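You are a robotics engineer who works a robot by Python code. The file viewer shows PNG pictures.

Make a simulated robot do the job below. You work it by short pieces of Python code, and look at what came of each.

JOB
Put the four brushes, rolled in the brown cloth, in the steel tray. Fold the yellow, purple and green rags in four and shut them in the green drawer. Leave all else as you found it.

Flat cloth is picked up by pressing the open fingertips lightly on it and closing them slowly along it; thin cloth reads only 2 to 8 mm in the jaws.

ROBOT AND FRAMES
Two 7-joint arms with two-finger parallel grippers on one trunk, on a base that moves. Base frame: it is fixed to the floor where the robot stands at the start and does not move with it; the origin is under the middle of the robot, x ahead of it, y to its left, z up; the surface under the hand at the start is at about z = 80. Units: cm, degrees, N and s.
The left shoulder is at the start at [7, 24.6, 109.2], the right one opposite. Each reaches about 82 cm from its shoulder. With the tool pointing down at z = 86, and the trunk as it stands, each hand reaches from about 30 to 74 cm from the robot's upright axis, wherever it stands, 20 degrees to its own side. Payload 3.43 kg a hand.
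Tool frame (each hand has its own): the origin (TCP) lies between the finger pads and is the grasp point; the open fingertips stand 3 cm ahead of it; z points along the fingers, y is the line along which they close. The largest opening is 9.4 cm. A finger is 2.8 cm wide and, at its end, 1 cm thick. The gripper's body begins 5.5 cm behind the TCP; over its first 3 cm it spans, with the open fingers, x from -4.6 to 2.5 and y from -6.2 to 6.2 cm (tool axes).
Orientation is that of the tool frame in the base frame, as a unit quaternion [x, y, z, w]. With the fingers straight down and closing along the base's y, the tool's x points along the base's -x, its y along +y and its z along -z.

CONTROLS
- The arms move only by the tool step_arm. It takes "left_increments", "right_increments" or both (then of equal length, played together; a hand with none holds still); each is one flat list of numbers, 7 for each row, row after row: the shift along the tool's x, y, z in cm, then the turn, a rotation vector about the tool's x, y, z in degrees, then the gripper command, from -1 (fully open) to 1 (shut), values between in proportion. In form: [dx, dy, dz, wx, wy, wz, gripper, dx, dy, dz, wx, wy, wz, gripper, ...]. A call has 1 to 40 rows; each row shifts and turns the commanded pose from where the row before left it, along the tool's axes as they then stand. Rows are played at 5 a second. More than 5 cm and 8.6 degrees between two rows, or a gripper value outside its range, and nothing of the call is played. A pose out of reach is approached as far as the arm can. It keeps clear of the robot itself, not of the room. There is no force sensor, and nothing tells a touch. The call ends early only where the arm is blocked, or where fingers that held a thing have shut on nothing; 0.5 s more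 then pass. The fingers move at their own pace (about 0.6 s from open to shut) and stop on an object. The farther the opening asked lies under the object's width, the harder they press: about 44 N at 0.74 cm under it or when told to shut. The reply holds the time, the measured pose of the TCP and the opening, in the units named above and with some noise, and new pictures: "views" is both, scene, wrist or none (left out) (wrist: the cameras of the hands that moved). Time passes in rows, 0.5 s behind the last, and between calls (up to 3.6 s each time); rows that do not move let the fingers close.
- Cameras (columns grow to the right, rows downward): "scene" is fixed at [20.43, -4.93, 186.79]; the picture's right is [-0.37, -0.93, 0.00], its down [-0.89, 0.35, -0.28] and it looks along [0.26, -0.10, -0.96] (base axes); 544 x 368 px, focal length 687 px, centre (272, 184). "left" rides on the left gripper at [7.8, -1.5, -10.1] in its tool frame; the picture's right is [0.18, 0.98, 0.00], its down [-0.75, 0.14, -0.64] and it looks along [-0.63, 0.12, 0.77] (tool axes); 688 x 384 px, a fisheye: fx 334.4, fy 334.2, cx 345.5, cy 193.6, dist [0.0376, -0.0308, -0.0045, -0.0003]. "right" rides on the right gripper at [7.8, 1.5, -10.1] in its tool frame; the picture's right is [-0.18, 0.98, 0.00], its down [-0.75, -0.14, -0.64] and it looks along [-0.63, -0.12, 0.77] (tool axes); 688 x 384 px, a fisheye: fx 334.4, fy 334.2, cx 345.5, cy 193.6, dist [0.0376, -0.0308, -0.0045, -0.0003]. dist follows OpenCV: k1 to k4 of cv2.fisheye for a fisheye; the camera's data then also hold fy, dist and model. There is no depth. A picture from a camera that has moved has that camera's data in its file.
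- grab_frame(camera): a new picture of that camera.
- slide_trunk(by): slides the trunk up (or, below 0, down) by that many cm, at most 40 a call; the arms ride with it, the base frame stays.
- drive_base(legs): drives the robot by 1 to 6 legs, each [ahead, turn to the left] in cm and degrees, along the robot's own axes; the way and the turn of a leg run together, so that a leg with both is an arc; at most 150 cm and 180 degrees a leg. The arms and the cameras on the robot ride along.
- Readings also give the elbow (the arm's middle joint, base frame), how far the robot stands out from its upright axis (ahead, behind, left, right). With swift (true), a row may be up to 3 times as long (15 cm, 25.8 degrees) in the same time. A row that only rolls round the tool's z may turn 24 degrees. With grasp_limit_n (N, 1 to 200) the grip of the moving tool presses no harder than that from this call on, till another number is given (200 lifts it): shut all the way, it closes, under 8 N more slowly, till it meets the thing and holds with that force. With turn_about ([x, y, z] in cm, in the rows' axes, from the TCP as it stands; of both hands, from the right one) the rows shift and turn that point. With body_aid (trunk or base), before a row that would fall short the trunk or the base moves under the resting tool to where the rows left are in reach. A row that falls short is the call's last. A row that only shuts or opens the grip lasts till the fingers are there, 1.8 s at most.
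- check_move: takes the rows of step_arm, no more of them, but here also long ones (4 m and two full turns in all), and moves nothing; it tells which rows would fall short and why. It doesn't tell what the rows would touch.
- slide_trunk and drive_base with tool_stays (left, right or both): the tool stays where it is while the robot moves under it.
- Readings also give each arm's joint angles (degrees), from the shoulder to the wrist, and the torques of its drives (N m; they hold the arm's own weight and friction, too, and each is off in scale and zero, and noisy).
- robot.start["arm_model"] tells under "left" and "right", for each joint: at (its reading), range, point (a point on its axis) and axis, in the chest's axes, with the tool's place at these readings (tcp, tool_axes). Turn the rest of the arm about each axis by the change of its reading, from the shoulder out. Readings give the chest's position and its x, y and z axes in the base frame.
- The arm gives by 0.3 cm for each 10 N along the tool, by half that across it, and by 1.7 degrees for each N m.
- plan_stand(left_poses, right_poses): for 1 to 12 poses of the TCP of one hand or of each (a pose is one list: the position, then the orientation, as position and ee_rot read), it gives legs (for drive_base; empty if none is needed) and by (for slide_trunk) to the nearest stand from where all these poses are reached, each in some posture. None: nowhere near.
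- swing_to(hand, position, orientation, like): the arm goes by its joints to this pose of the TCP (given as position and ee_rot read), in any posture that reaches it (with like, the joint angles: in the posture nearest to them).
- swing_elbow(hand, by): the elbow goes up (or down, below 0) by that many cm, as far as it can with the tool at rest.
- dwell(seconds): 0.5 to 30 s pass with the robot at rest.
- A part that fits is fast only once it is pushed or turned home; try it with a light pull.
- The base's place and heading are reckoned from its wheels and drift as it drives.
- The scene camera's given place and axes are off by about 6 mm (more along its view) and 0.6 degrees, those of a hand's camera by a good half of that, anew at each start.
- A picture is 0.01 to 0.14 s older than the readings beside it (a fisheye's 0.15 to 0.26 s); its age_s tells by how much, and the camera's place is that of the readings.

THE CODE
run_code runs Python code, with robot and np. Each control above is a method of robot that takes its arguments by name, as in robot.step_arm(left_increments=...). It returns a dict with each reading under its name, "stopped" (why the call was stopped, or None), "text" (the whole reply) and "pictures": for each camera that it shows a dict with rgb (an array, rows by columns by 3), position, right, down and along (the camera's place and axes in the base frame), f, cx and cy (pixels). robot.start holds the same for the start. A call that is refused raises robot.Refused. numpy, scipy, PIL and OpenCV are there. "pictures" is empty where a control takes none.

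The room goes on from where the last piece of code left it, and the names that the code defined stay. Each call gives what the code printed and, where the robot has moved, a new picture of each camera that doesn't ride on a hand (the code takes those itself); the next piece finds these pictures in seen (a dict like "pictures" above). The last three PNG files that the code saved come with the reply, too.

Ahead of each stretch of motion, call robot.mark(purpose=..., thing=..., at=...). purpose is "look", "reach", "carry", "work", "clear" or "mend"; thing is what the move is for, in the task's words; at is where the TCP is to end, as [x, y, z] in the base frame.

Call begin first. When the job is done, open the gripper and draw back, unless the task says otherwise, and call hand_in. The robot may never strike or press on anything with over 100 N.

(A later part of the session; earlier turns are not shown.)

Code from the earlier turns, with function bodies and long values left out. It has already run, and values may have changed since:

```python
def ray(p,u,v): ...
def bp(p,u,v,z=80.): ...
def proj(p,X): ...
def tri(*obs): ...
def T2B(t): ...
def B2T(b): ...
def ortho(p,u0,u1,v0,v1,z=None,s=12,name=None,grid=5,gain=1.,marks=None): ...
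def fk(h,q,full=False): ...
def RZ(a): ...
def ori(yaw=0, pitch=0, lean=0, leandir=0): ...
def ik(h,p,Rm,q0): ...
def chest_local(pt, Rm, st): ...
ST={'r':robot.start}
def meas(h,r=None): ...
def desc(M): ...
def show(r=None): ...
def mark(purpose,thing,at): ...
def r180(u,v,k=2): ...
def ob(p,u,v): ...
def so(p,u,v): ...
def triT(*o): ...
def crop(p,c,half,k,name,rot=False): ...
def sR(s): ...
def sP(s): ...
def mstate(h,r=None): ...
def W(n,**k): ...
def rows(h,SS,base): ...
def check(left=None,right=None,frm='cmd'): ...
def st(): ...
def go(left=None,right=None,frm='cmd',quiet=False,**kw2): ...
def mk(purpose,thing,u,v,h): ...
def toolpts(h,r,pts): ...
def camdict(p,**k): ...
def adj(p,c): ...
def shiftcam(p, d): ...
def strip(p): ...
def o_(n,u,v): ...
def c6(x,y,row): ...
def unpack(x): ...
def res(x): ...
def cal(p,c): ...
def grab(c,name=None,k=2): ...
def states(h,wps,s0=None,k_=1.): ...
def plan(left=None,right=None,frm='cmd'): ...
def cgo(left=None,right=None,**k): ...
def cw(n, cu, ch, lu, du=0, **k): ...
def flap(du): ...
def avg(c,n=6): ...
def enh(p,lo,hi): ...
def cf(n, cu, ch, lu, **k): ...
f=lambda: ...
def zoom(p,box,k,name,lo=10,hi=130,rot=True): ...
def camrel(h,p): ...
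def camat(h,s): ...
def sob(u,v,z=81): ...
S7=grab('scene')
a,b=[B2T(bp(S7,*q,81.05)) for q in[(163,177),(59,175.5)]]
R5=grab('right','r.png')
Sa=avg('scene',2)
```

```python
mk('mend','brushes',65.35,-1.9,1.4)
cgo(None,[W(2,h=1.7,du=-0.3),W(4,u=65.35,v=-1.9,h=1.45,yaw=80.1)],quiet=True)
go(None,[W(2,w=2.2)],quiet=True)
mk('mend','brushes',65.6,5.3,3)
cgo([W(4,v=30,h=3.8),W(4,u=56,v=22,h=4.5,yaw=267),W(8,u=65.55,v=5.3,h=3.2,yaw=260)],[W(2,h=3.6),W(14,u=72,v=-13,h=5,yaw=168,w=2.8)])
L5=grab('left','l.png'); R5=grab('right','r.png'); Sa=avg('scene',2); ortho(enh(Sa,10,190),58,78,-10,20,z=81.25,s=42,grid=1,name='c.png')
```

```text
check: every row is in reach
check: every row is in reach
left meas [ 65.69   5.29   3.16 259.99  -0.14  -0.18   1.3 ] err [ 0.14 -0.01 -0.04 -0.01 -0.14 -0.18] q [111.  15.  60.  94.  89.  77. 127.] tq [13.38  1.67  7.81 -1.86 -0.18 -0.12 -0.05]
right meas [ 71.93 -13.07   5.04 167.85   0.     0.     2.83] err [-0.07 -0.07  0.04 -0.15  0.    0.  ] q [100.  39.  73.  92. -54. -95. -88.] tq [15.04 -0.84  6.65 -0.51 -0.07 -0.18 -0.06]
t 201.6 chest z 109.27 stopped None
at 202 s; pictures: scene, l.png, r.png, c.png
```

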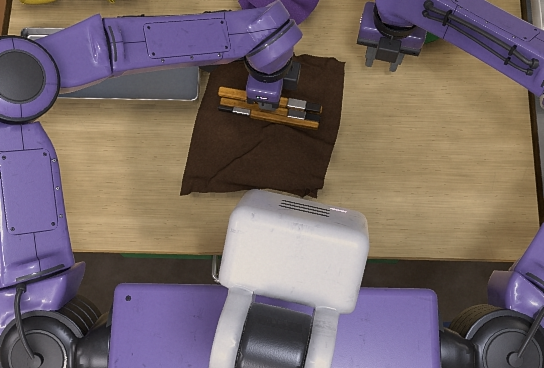

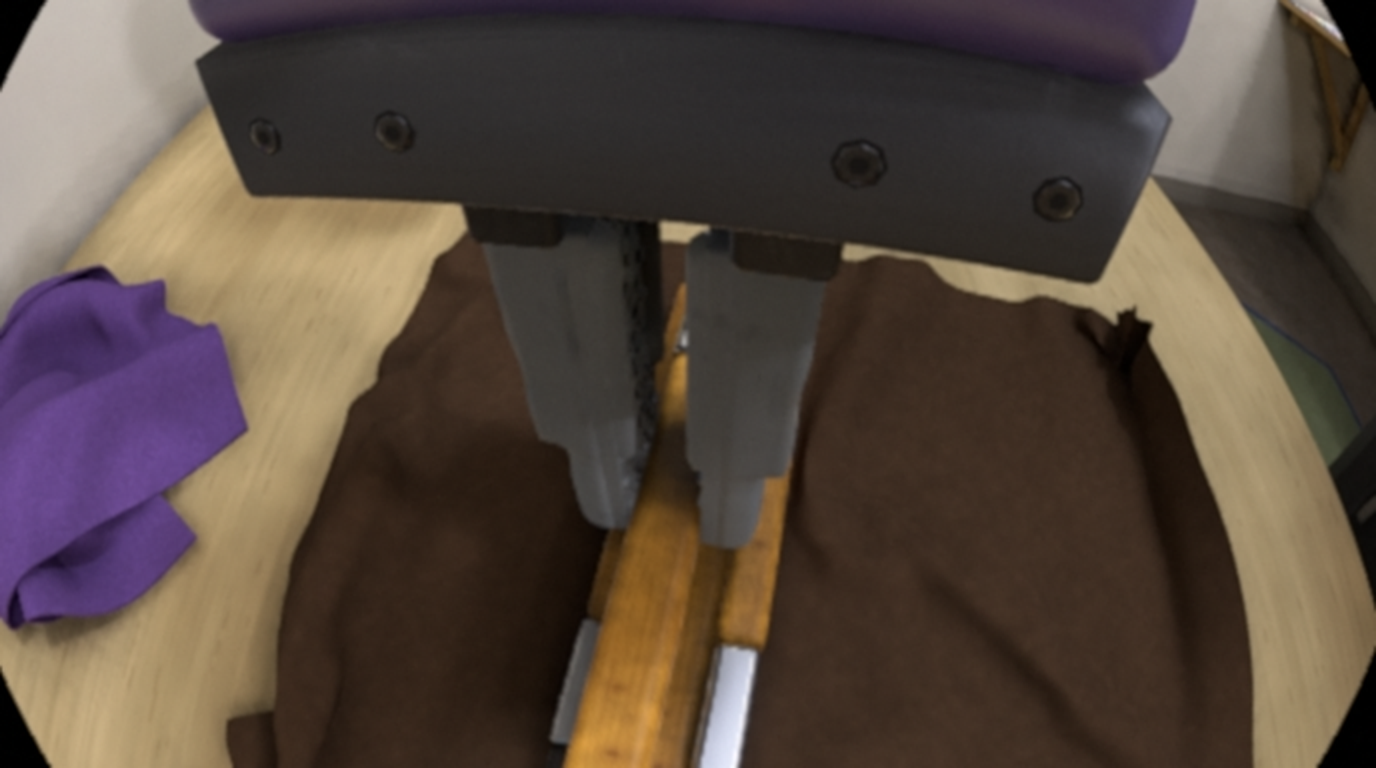

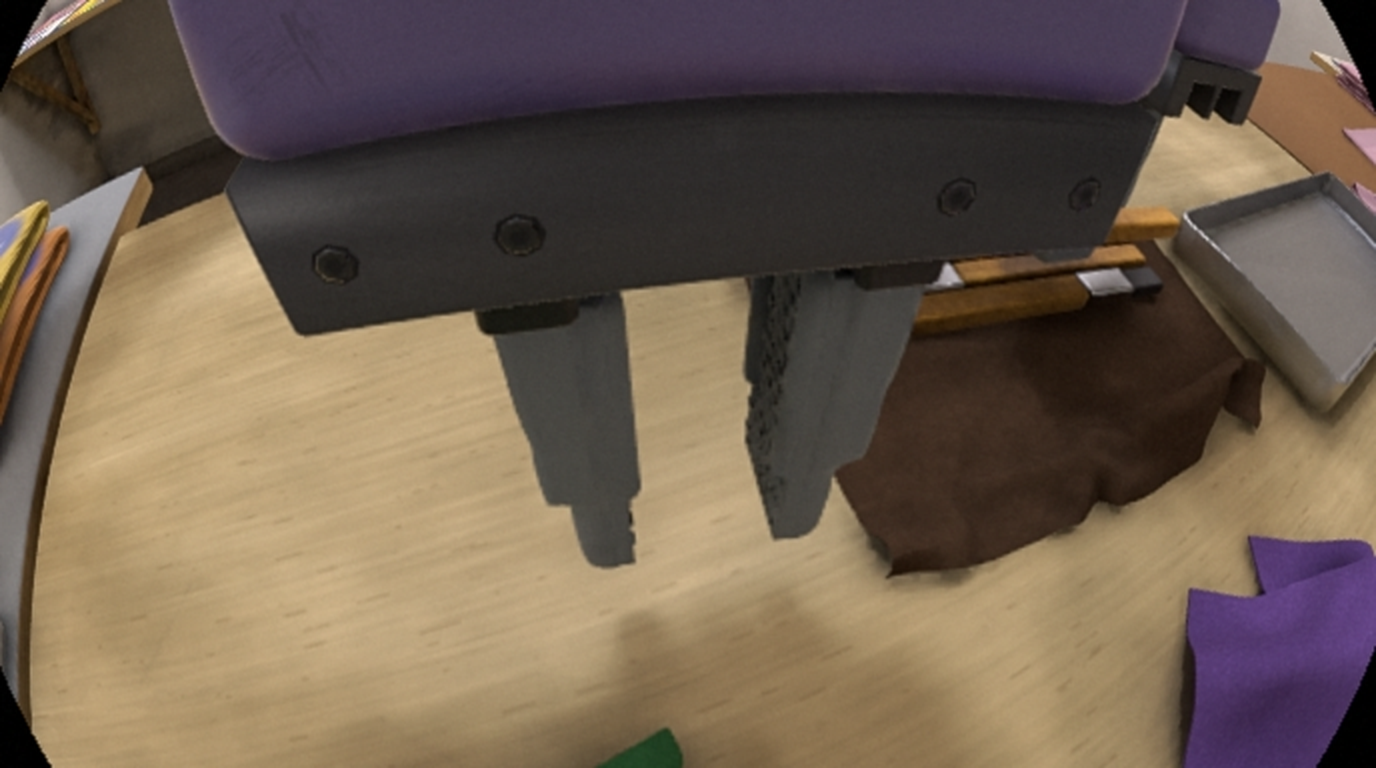

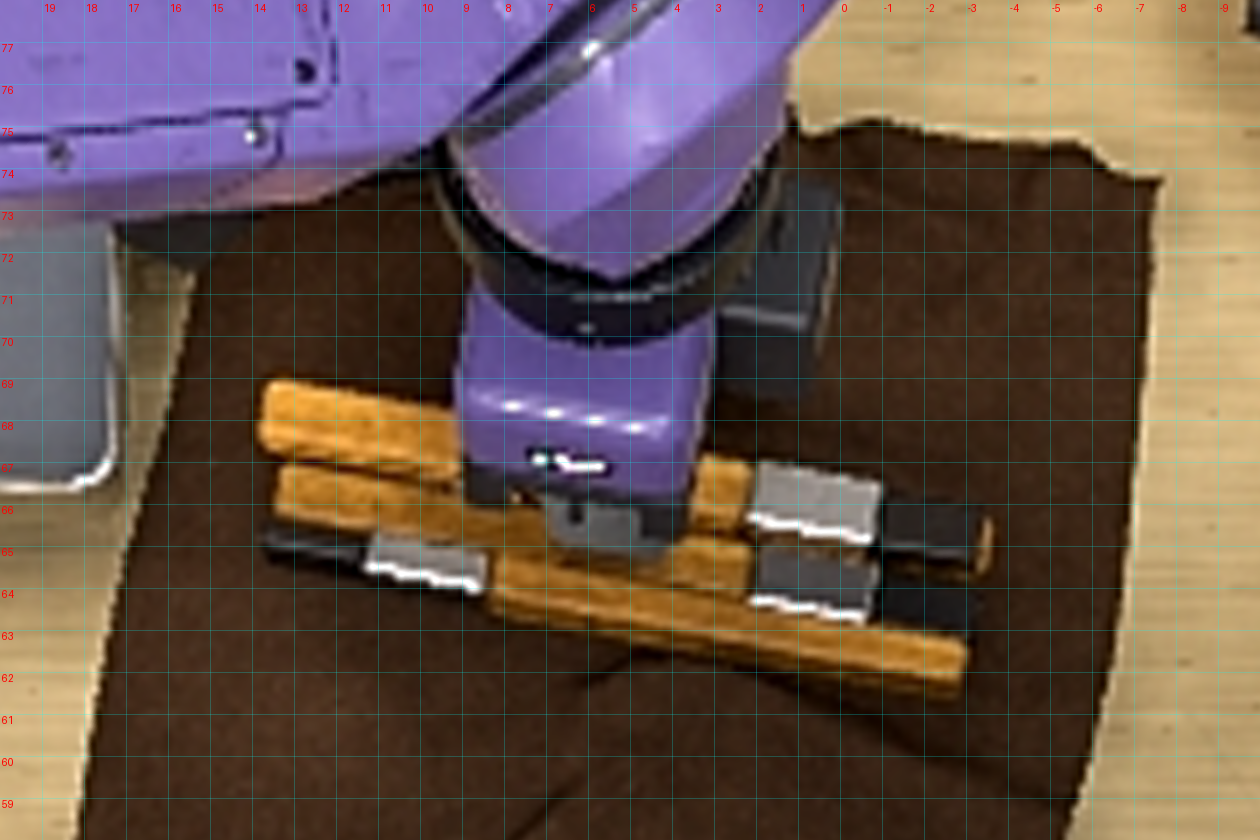

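```python
mk('mend','brushes',65.5,5.15,1.7)
cgo([W(4,u=65.5,v=5.15,h=1.7)],quiet=True)
go([W(2,w=2.6)],quiet=True)
mk('reach','brown cloth',75,11.6,3)
cgo([W(2,h=4.6),W(12,u=75,v=11.8,h=3.5,yaw=172,w=2.8)],[W(6),W(8,u=74.6,v=-4.8,h=3.5,yaw=172)])
L5=grab('left','l.png'); R5=grab('right','r.png'); Sa=avg('scene',2); ortho(enh(Sa,10,190),58,78,-10,20,z=80.5,s=42,grid=1,name='c.png')
```

```text
check: every row is in reach
check: every row is in reach
left meas [ 75.15  11.82   3.46 171.91  -0.21  -0.14   2.62] err [ 0.15  0.02 -0.04 -0.09 -0.21 -0.14] q [107.  17.  58.  75.  91.  82.  18.] tq [15.25  0.58  7.18 -2.05 -0.23 -0.11 -0.01]
right meas [ 74.54  -4.84   3.56 171.91   0.03  -0.23   2.83] err [-0.06 -0.04  0.06 -0.09  0.03 -0.23] q [ 96.  23.  75.  78. -53. -94. -90.] tq [16.8  -1.16  6.35 -0.4  -0.02 -0.17  0.03]
t 207.9 chest z 109.4 stopped None
at 210 s; pictures: scene, l.png, r.png, c.png
```

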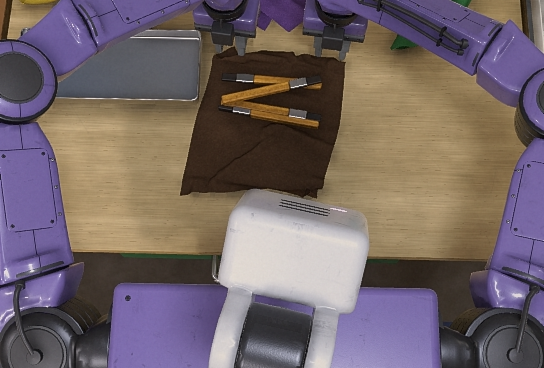

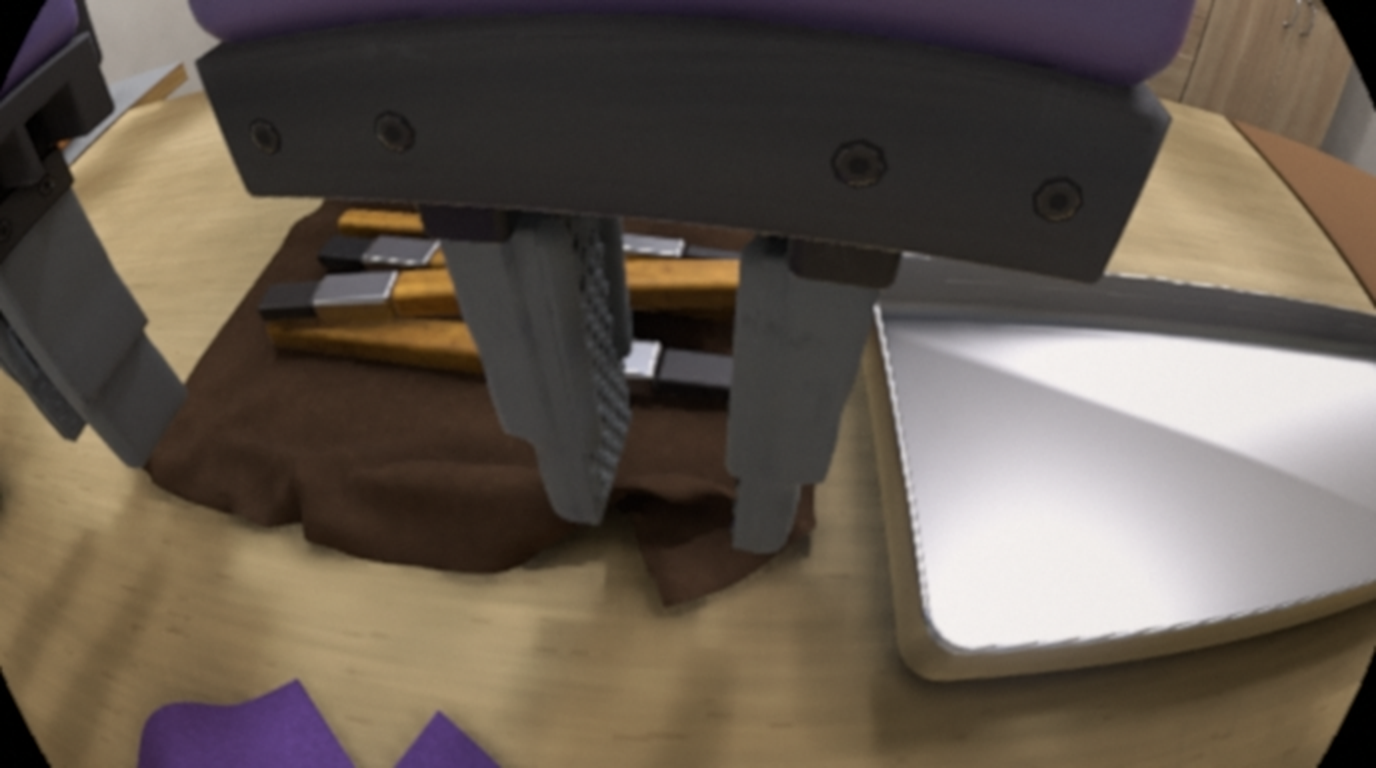

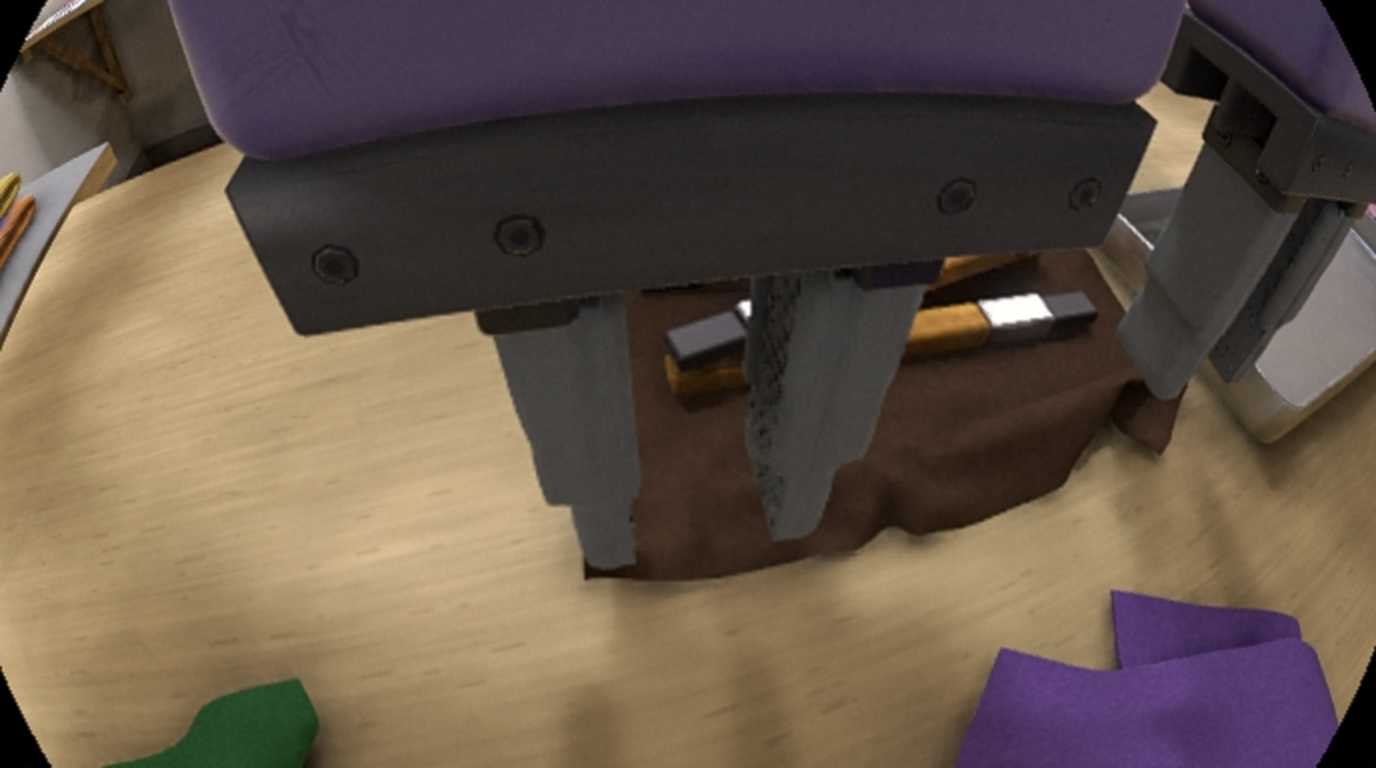

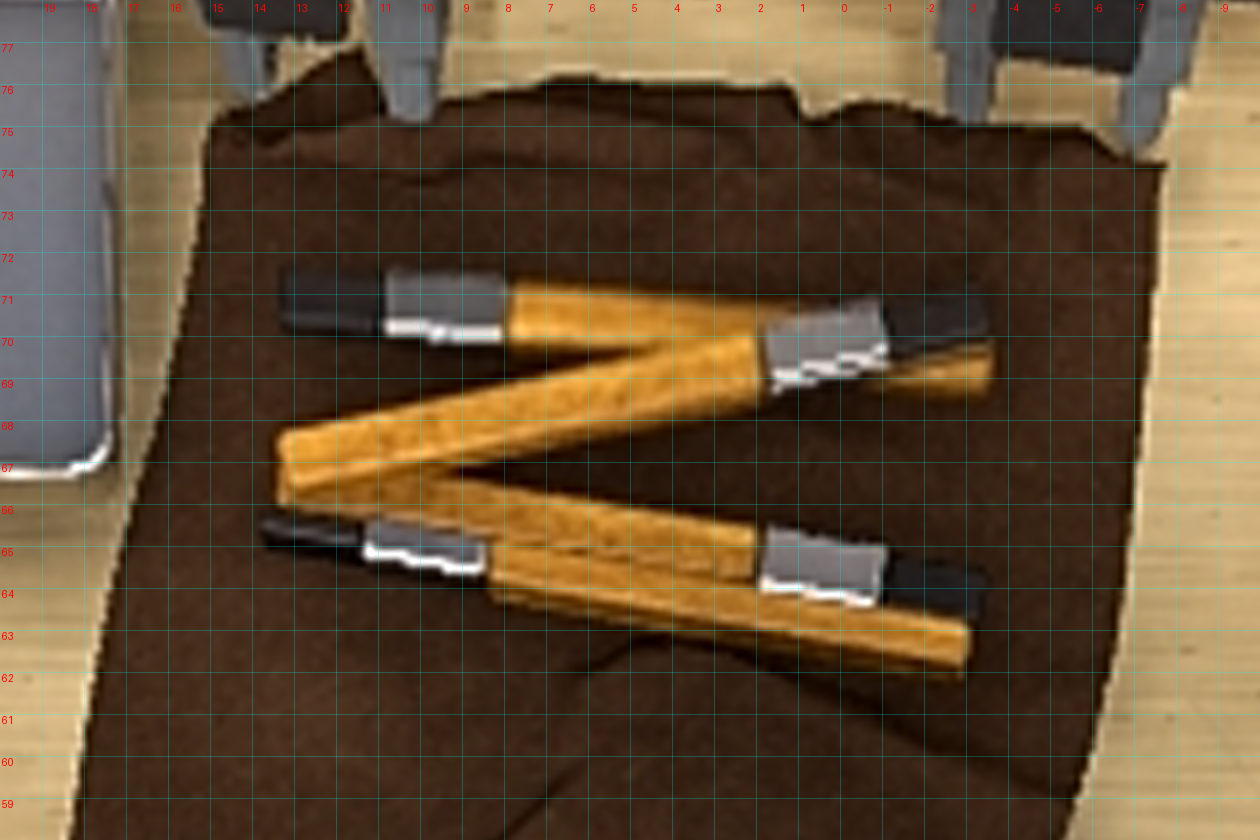

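```python
Sa=avg('scene',3); ortho(enh(Sa,10,190),58,78,-10,20,z=80.5,s=42,grid=1,name='c.png')
L5=grab('left'); R5=grab('right')
print(triT(ob(L5,665,606),ob(R5,1161,453)), triT(ob(L5,812,530),ob(R5,1187,385)))
print([B2T(bp(*ob(R5,*q),80.3)) for q in[(585,578),(700,580),(790,560)]])
ortho(enh(L5,10,130),68,80,4,18,z=80.5,s=70,grid=1,name='l.png')
```

```text
(array([77.08, 11.61, 80.5 ]), [0.15, 0.15]) (array([75.13, 15.21, 80.78]), [0.25, 0.25])
[array([74.49, -7.8 , 80.3 ]), array([75.46, -4.9 , 80.3 ]), array([75.71, -2.4 , 80.3 ])]
at 213 s; pictures: c.png, l.png
```

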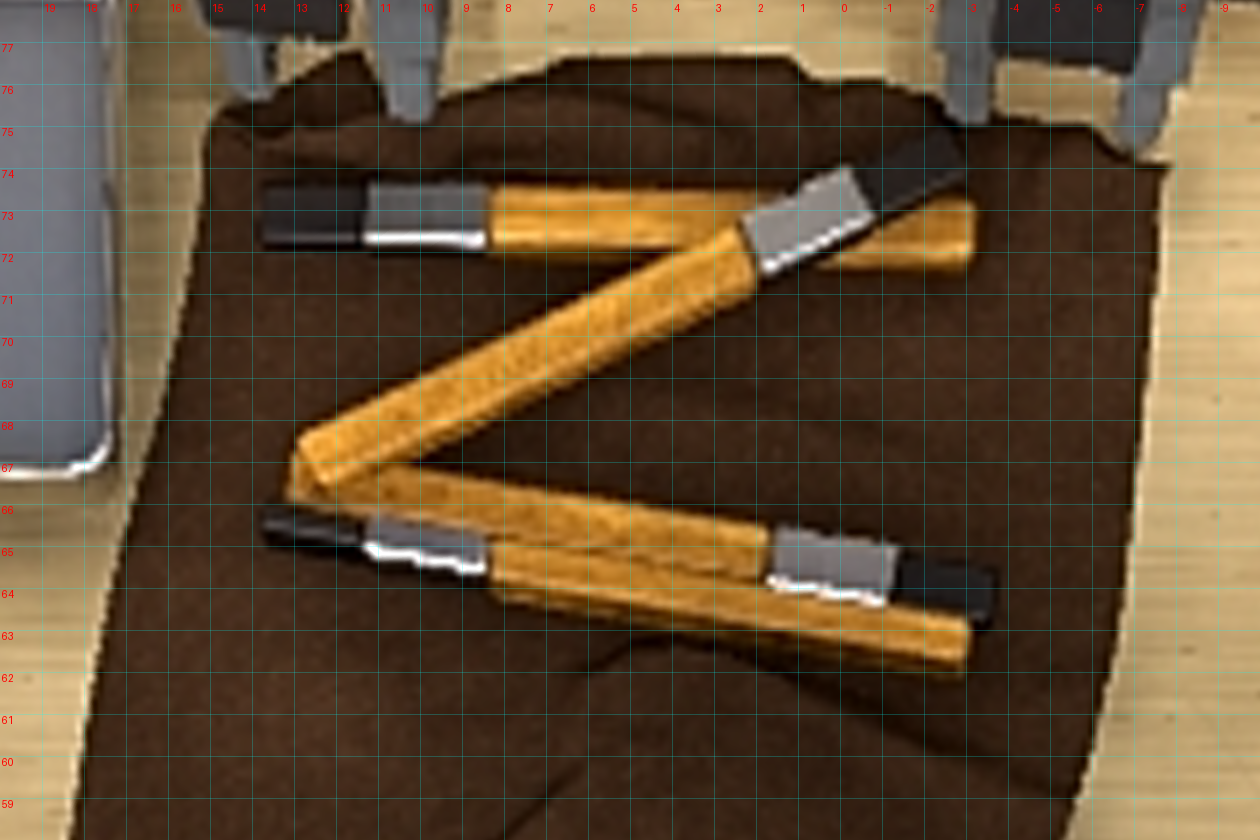

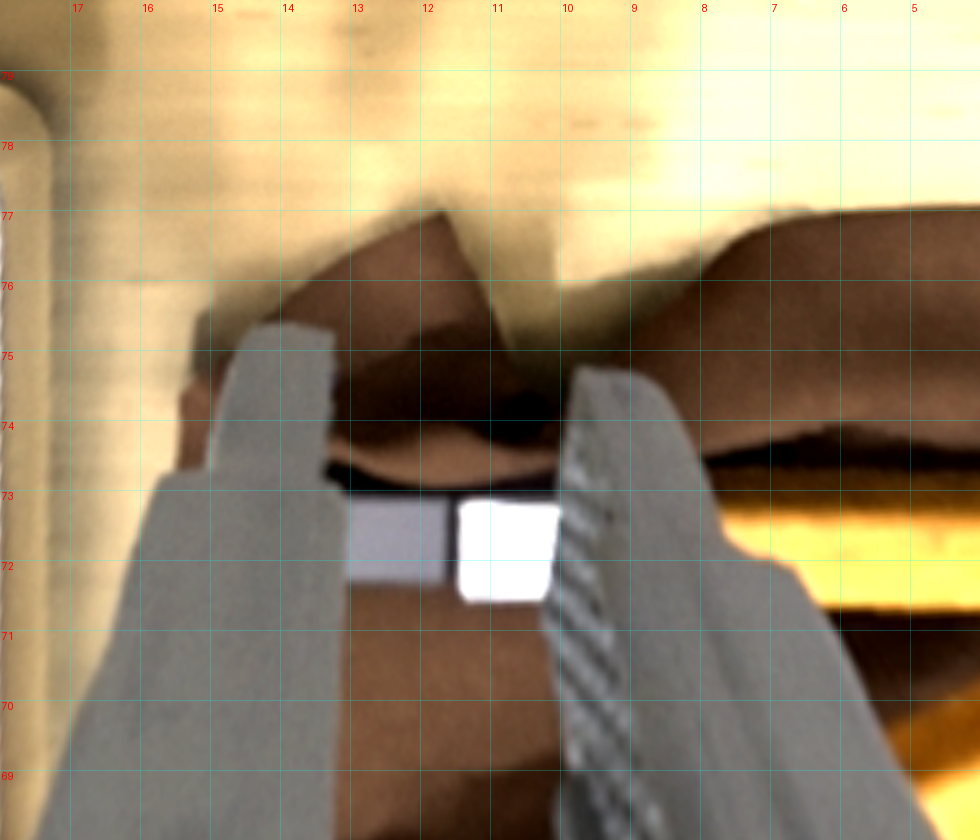

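```python
Sa=grab('scene'); ortho(enh(Sa,10,190),58,84,-10,20,z=81,s=36,grid=1,name='c0.png')
r=robot.dwell(seconds=3); ST['r']=r
Sa=grab('scene'); ortho(enh(Sa,10,190),58,84,-10,20,z=81,s=36,grid=1,name='c.png'); L5=grab('left','l.png')
```

```text
at 216 s; pictures: scene, c0.png, c.png, l.png
```

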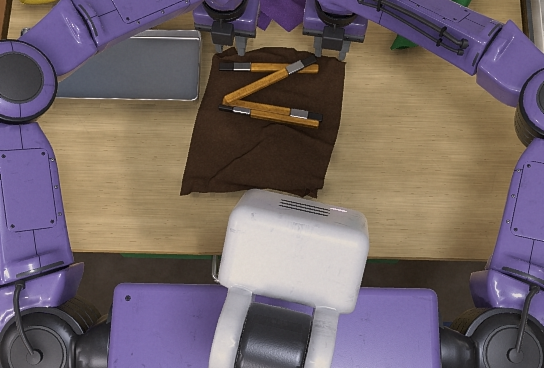

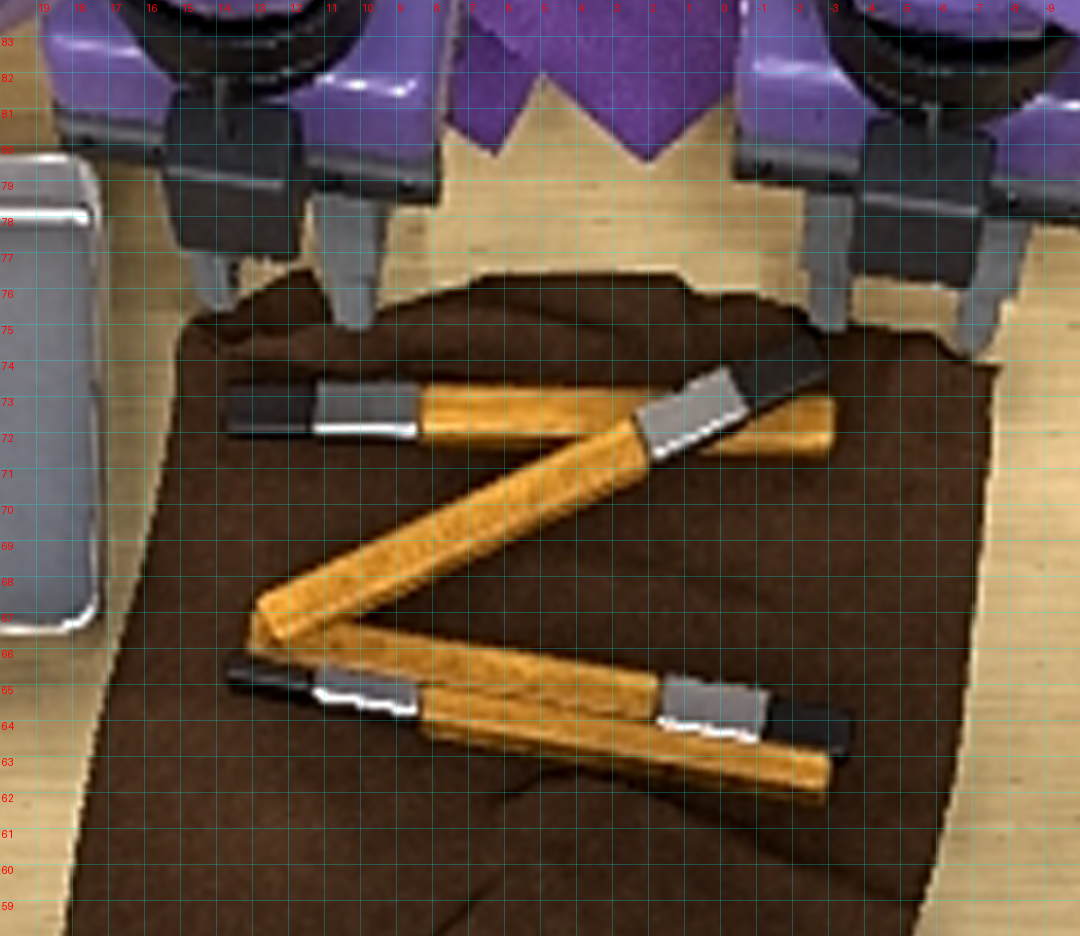

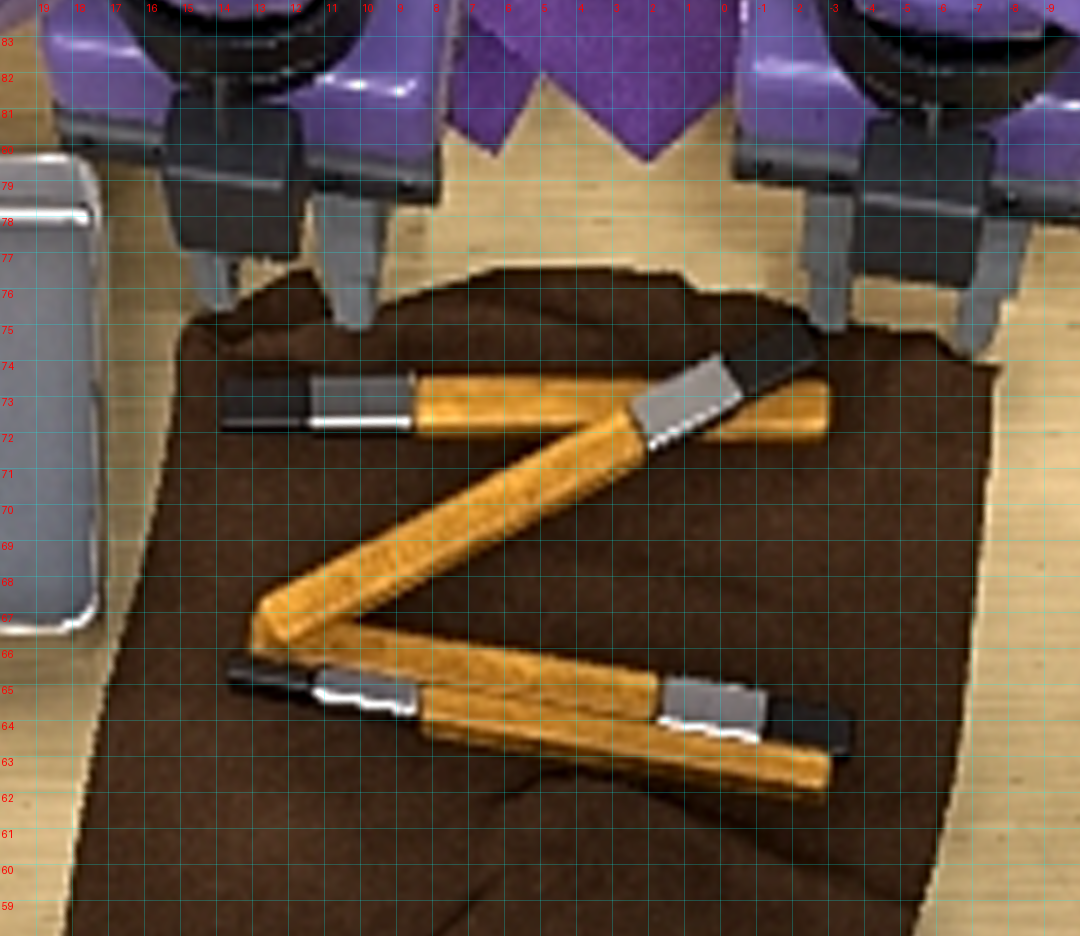

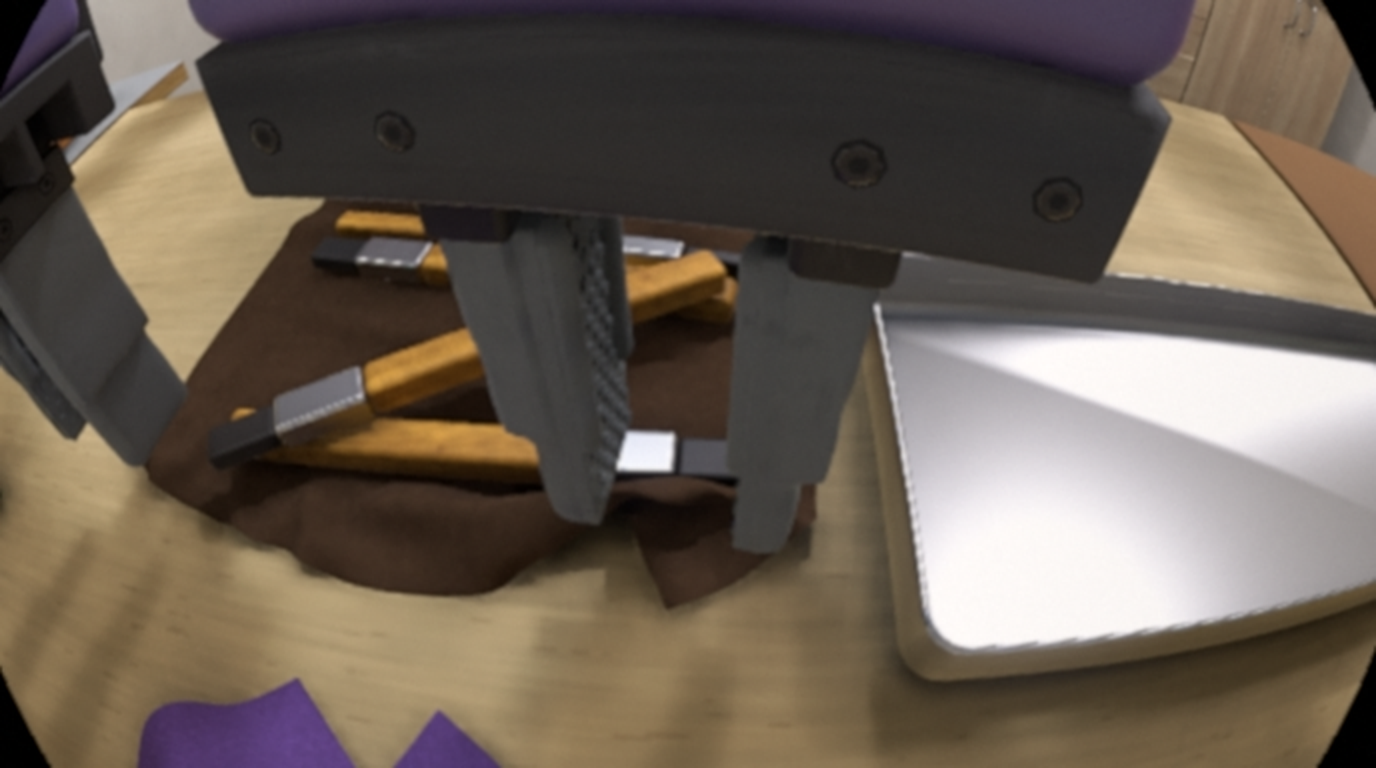

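```python
mk('mend','brushes',70,5.1,4)
cgo([W(6,v=21,h=6.5)],[W(2,h=4.2),W(8,u=70.1,v=5.0,h=4.0,yaw=117,w=3.0)],quiet=True)
R5=grab('right','r.png'); ortho(enh(R5,10,190),60,80,-8,16,z=82.25,s=44,grid=1,name='c.png',marks=[(70.1,5.0)])
```

```text
check: every row is in reach
at 219 s; pictures: scene, r.png, c.png
```

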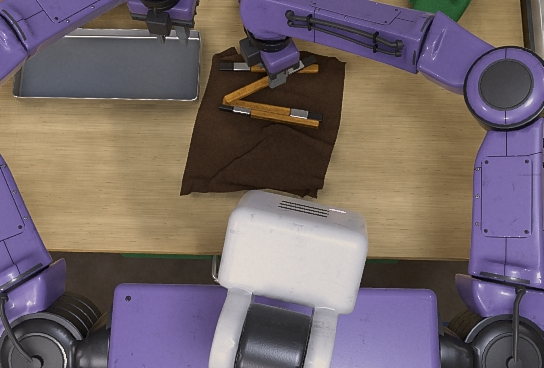

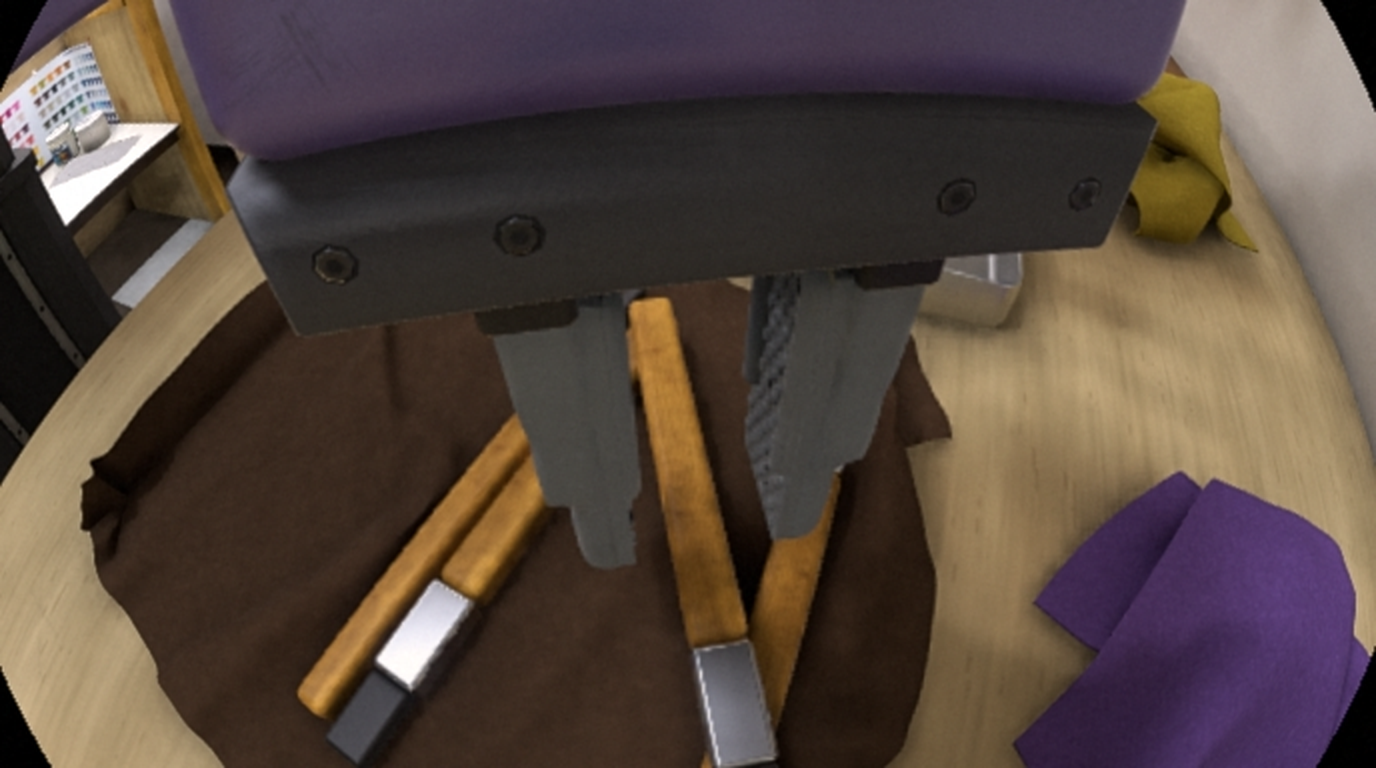

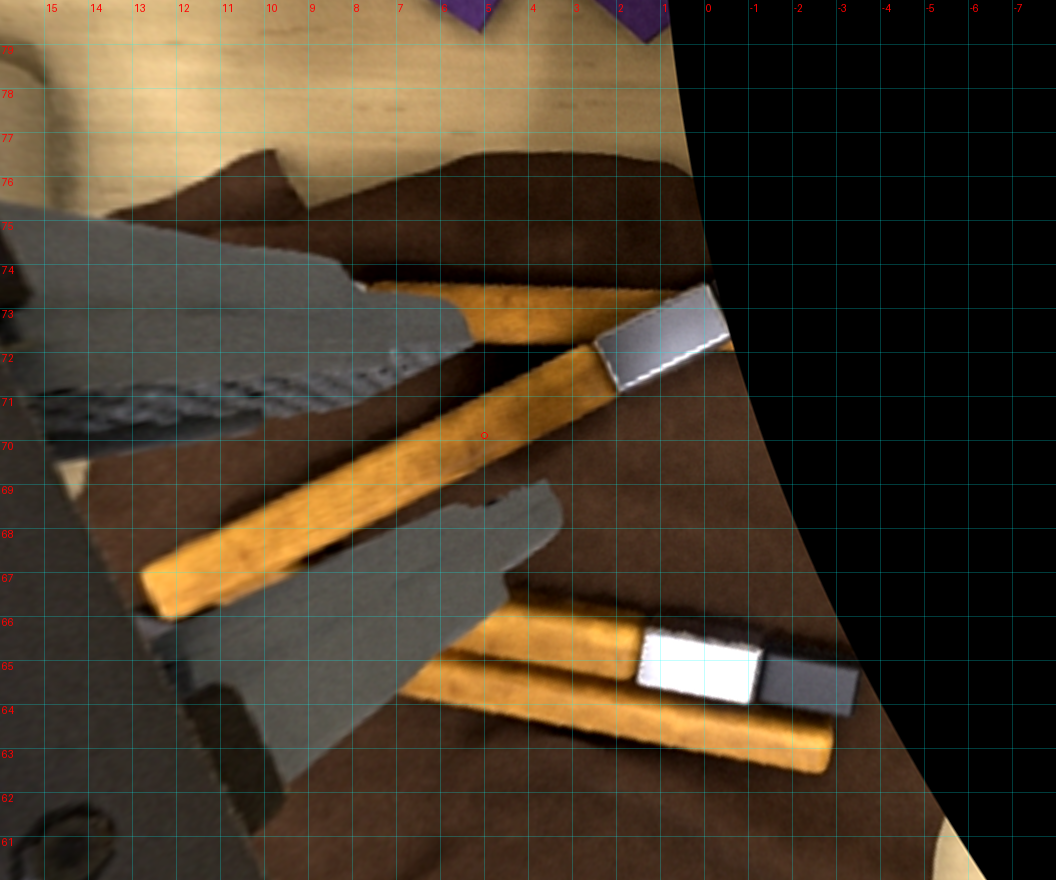

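```python
mk('mend','brushes',66.55,4.8,1.4)
cgo(None,[W(4,u=70.25,v=5.0,h=1.75)],quiet=True)
go(None,[W(1,w=0)],quiet=True); assert 1.1<ST['r']['right_width']<1.5
cgo(None,[W(2,h=2.8),W(6,u=66.7,v=4.8,h=2.6,yaw=80.1),W(3,u=66.6,h=1.35)],quiet=True)
go(None,[W(2,w=2.2)],quiet=True)
mk('mend','brushes',72.8,5.4,2.8)
cgo(None,[W(2,h=2.8),W(5,u=72.75,v=5.4,h=2.8,yaw=89)])
R5=grab('right','r.png'); ortho(enh(R5,10,190),60,80,-8,16,z=81.25,s=44,grid=1,name='c.png',marks=[(72.75,5.4)])
```

```text
check: every row is in reach
check: every row is in reach
check: every row is in reach
left meas [ 75.11  21.     6.47 171.91  -0.1   -0.13   2.62] err [ 0.11 -0.   -0.03 -0.09 -0.1  -0.13] q [114.  30.  54.  83.  90.  84.  10.] tq [14.57 -0.75  7.52 -1.87 -0.17 -0.04  0.01]
right meas [72.65  5.35  2.85 89.09 -0.32 -0.06  2.24] err [-0.1  -0.05  0.05  0.09 -0.32 -0.06] q [104.   3.  61.  69. -41. -84.  -7.] tq [15.96  0.16  5.06 -2.69 -0.13 -0.12 -0.06]
t 227.7 chest z 109.27 stopped None
at 228 s; pictures: scene, r.png, c.png
```

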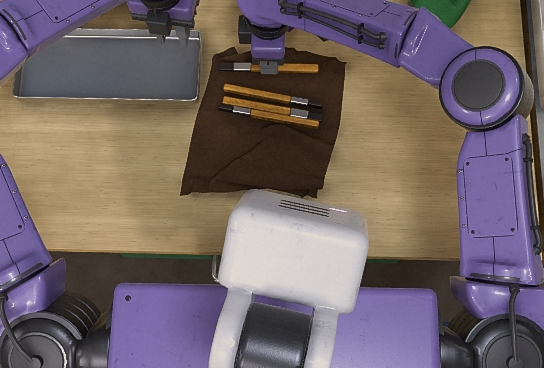

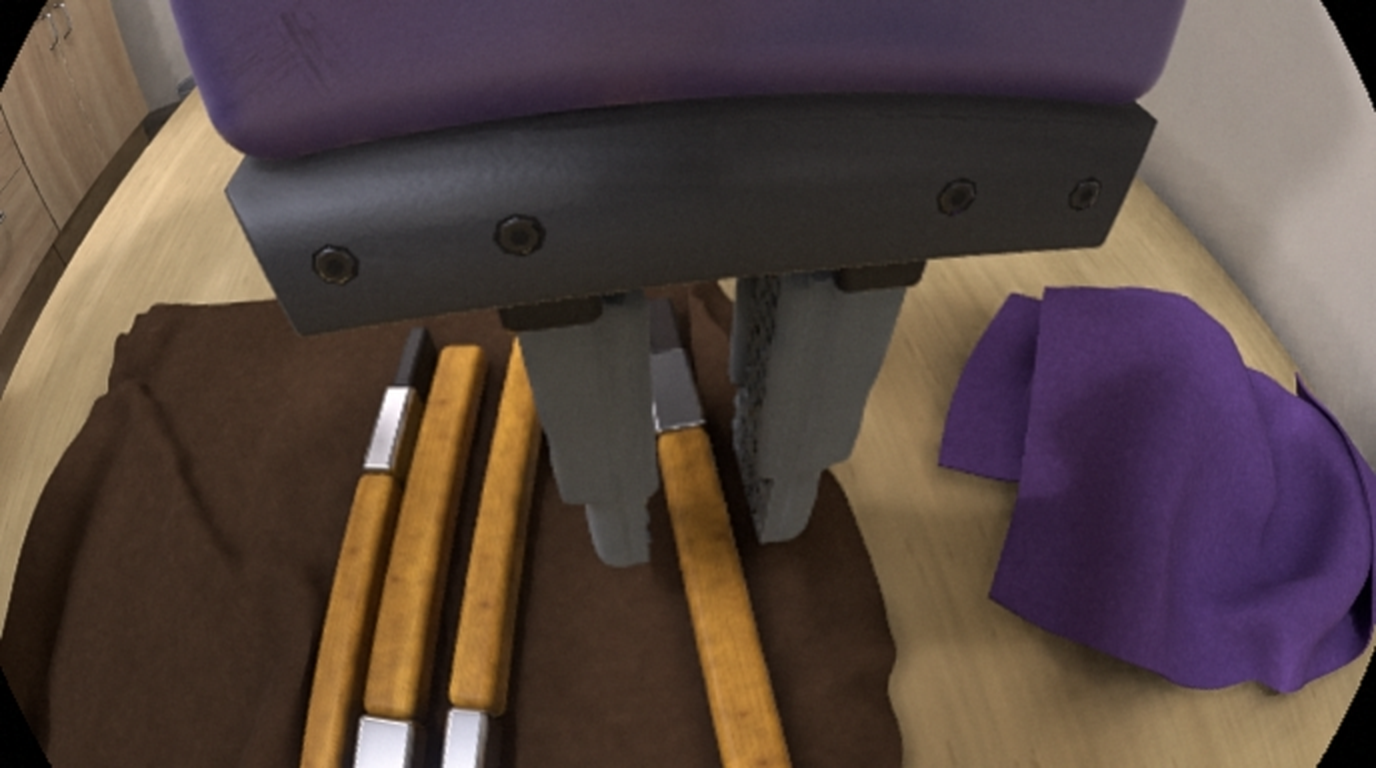

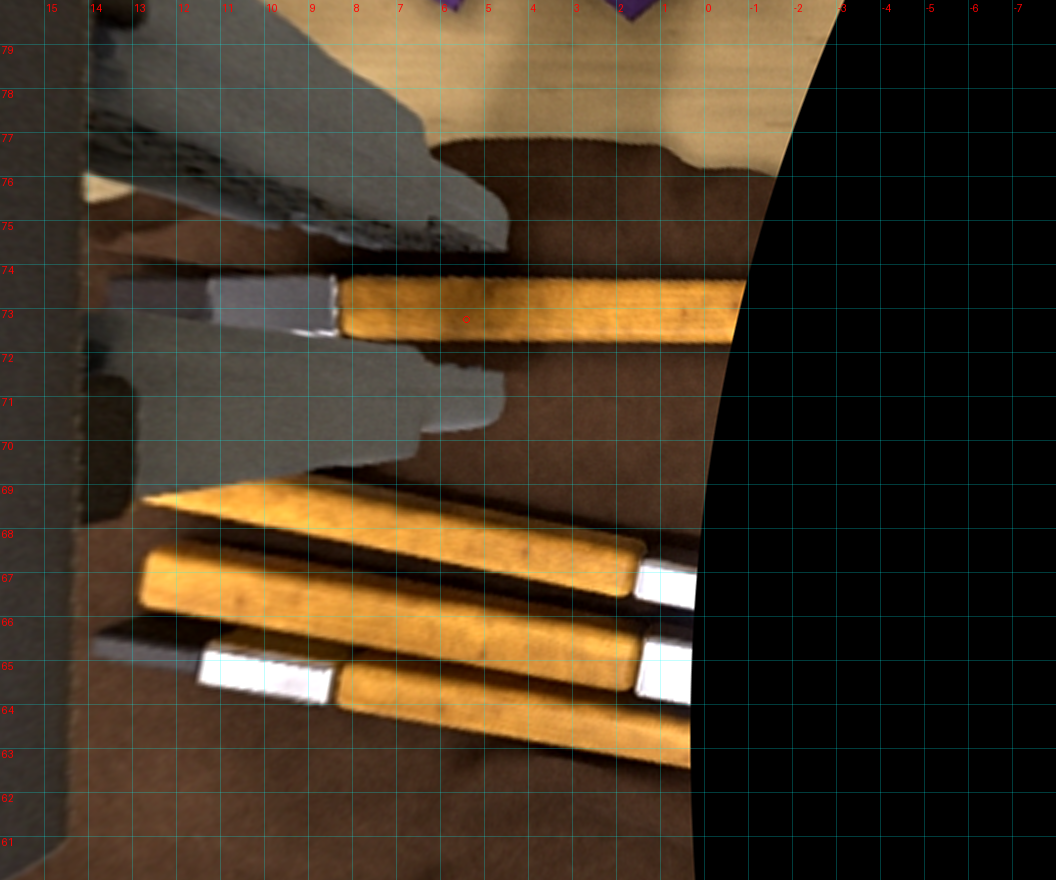

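```python
mk('mend','brushes',70.2,4.3,0.8)
cgo(None,[W(3,u=73.05,v=5.4,h=0.7)],quiet=True)
go(None,[W(1,w=0)],quiet=True); assert 1.1<ST['r']['right_width']<1.5
cgo(None,[W(2,h=1.7,du=-0.2),W(4,u=70.25,v=4.35,h=1.6,yaw=80),W(2,h=0.78)],quiet=True)
go(None,[W(2,w=1.9)],quiet=True)
mk('reach','brown cloth',75,-4.8,3)
cgo([W(7),W(7,u=75.6,v=12.2,h=3.2,w=3.0)],[W(2,h=3.2),W(12,u=75,v=-4.8,h=3.2,yaw=170,w=2.8)])
L5=grab('left','l.png'); R5=grab('right','r.png'); Sa=avg('scene',2); ortho(enh(Sa,10,190),58,78,-10,20,z=80.5,s=42,grid=1,name='c.png')
```

```text
check: every row is in reach
check: every row is in reach
check: every row is in reach
left meas [ 75.78  12.27   3.18 171.91  -0.1   -0.13   2.92] err [ 0.18  0.07 -0.02 -0.09 -0.1  -0.13] q [107.  17.  58.  74.  91.  82.  16.] tq [15.51  0.54  7.31 -2.11 -0.15 -0.02 -0.01]
right meas [ 74.94  -4.85   3.26 170.13  -0.13   0.1    2.8 ] err [-0.06 -0.05  0.06  0.13 -0.13  0.1 ] q [ 96.  22.  75.  76. -53. -94. -89.] tq [15.94 -0.32  6.28 -0.65 -0.11 -0.14 -0.05]
t 237.0 chest z 109.15 stopped None
at 237 s; pictures: scene, l.png, r.png, c.png
```

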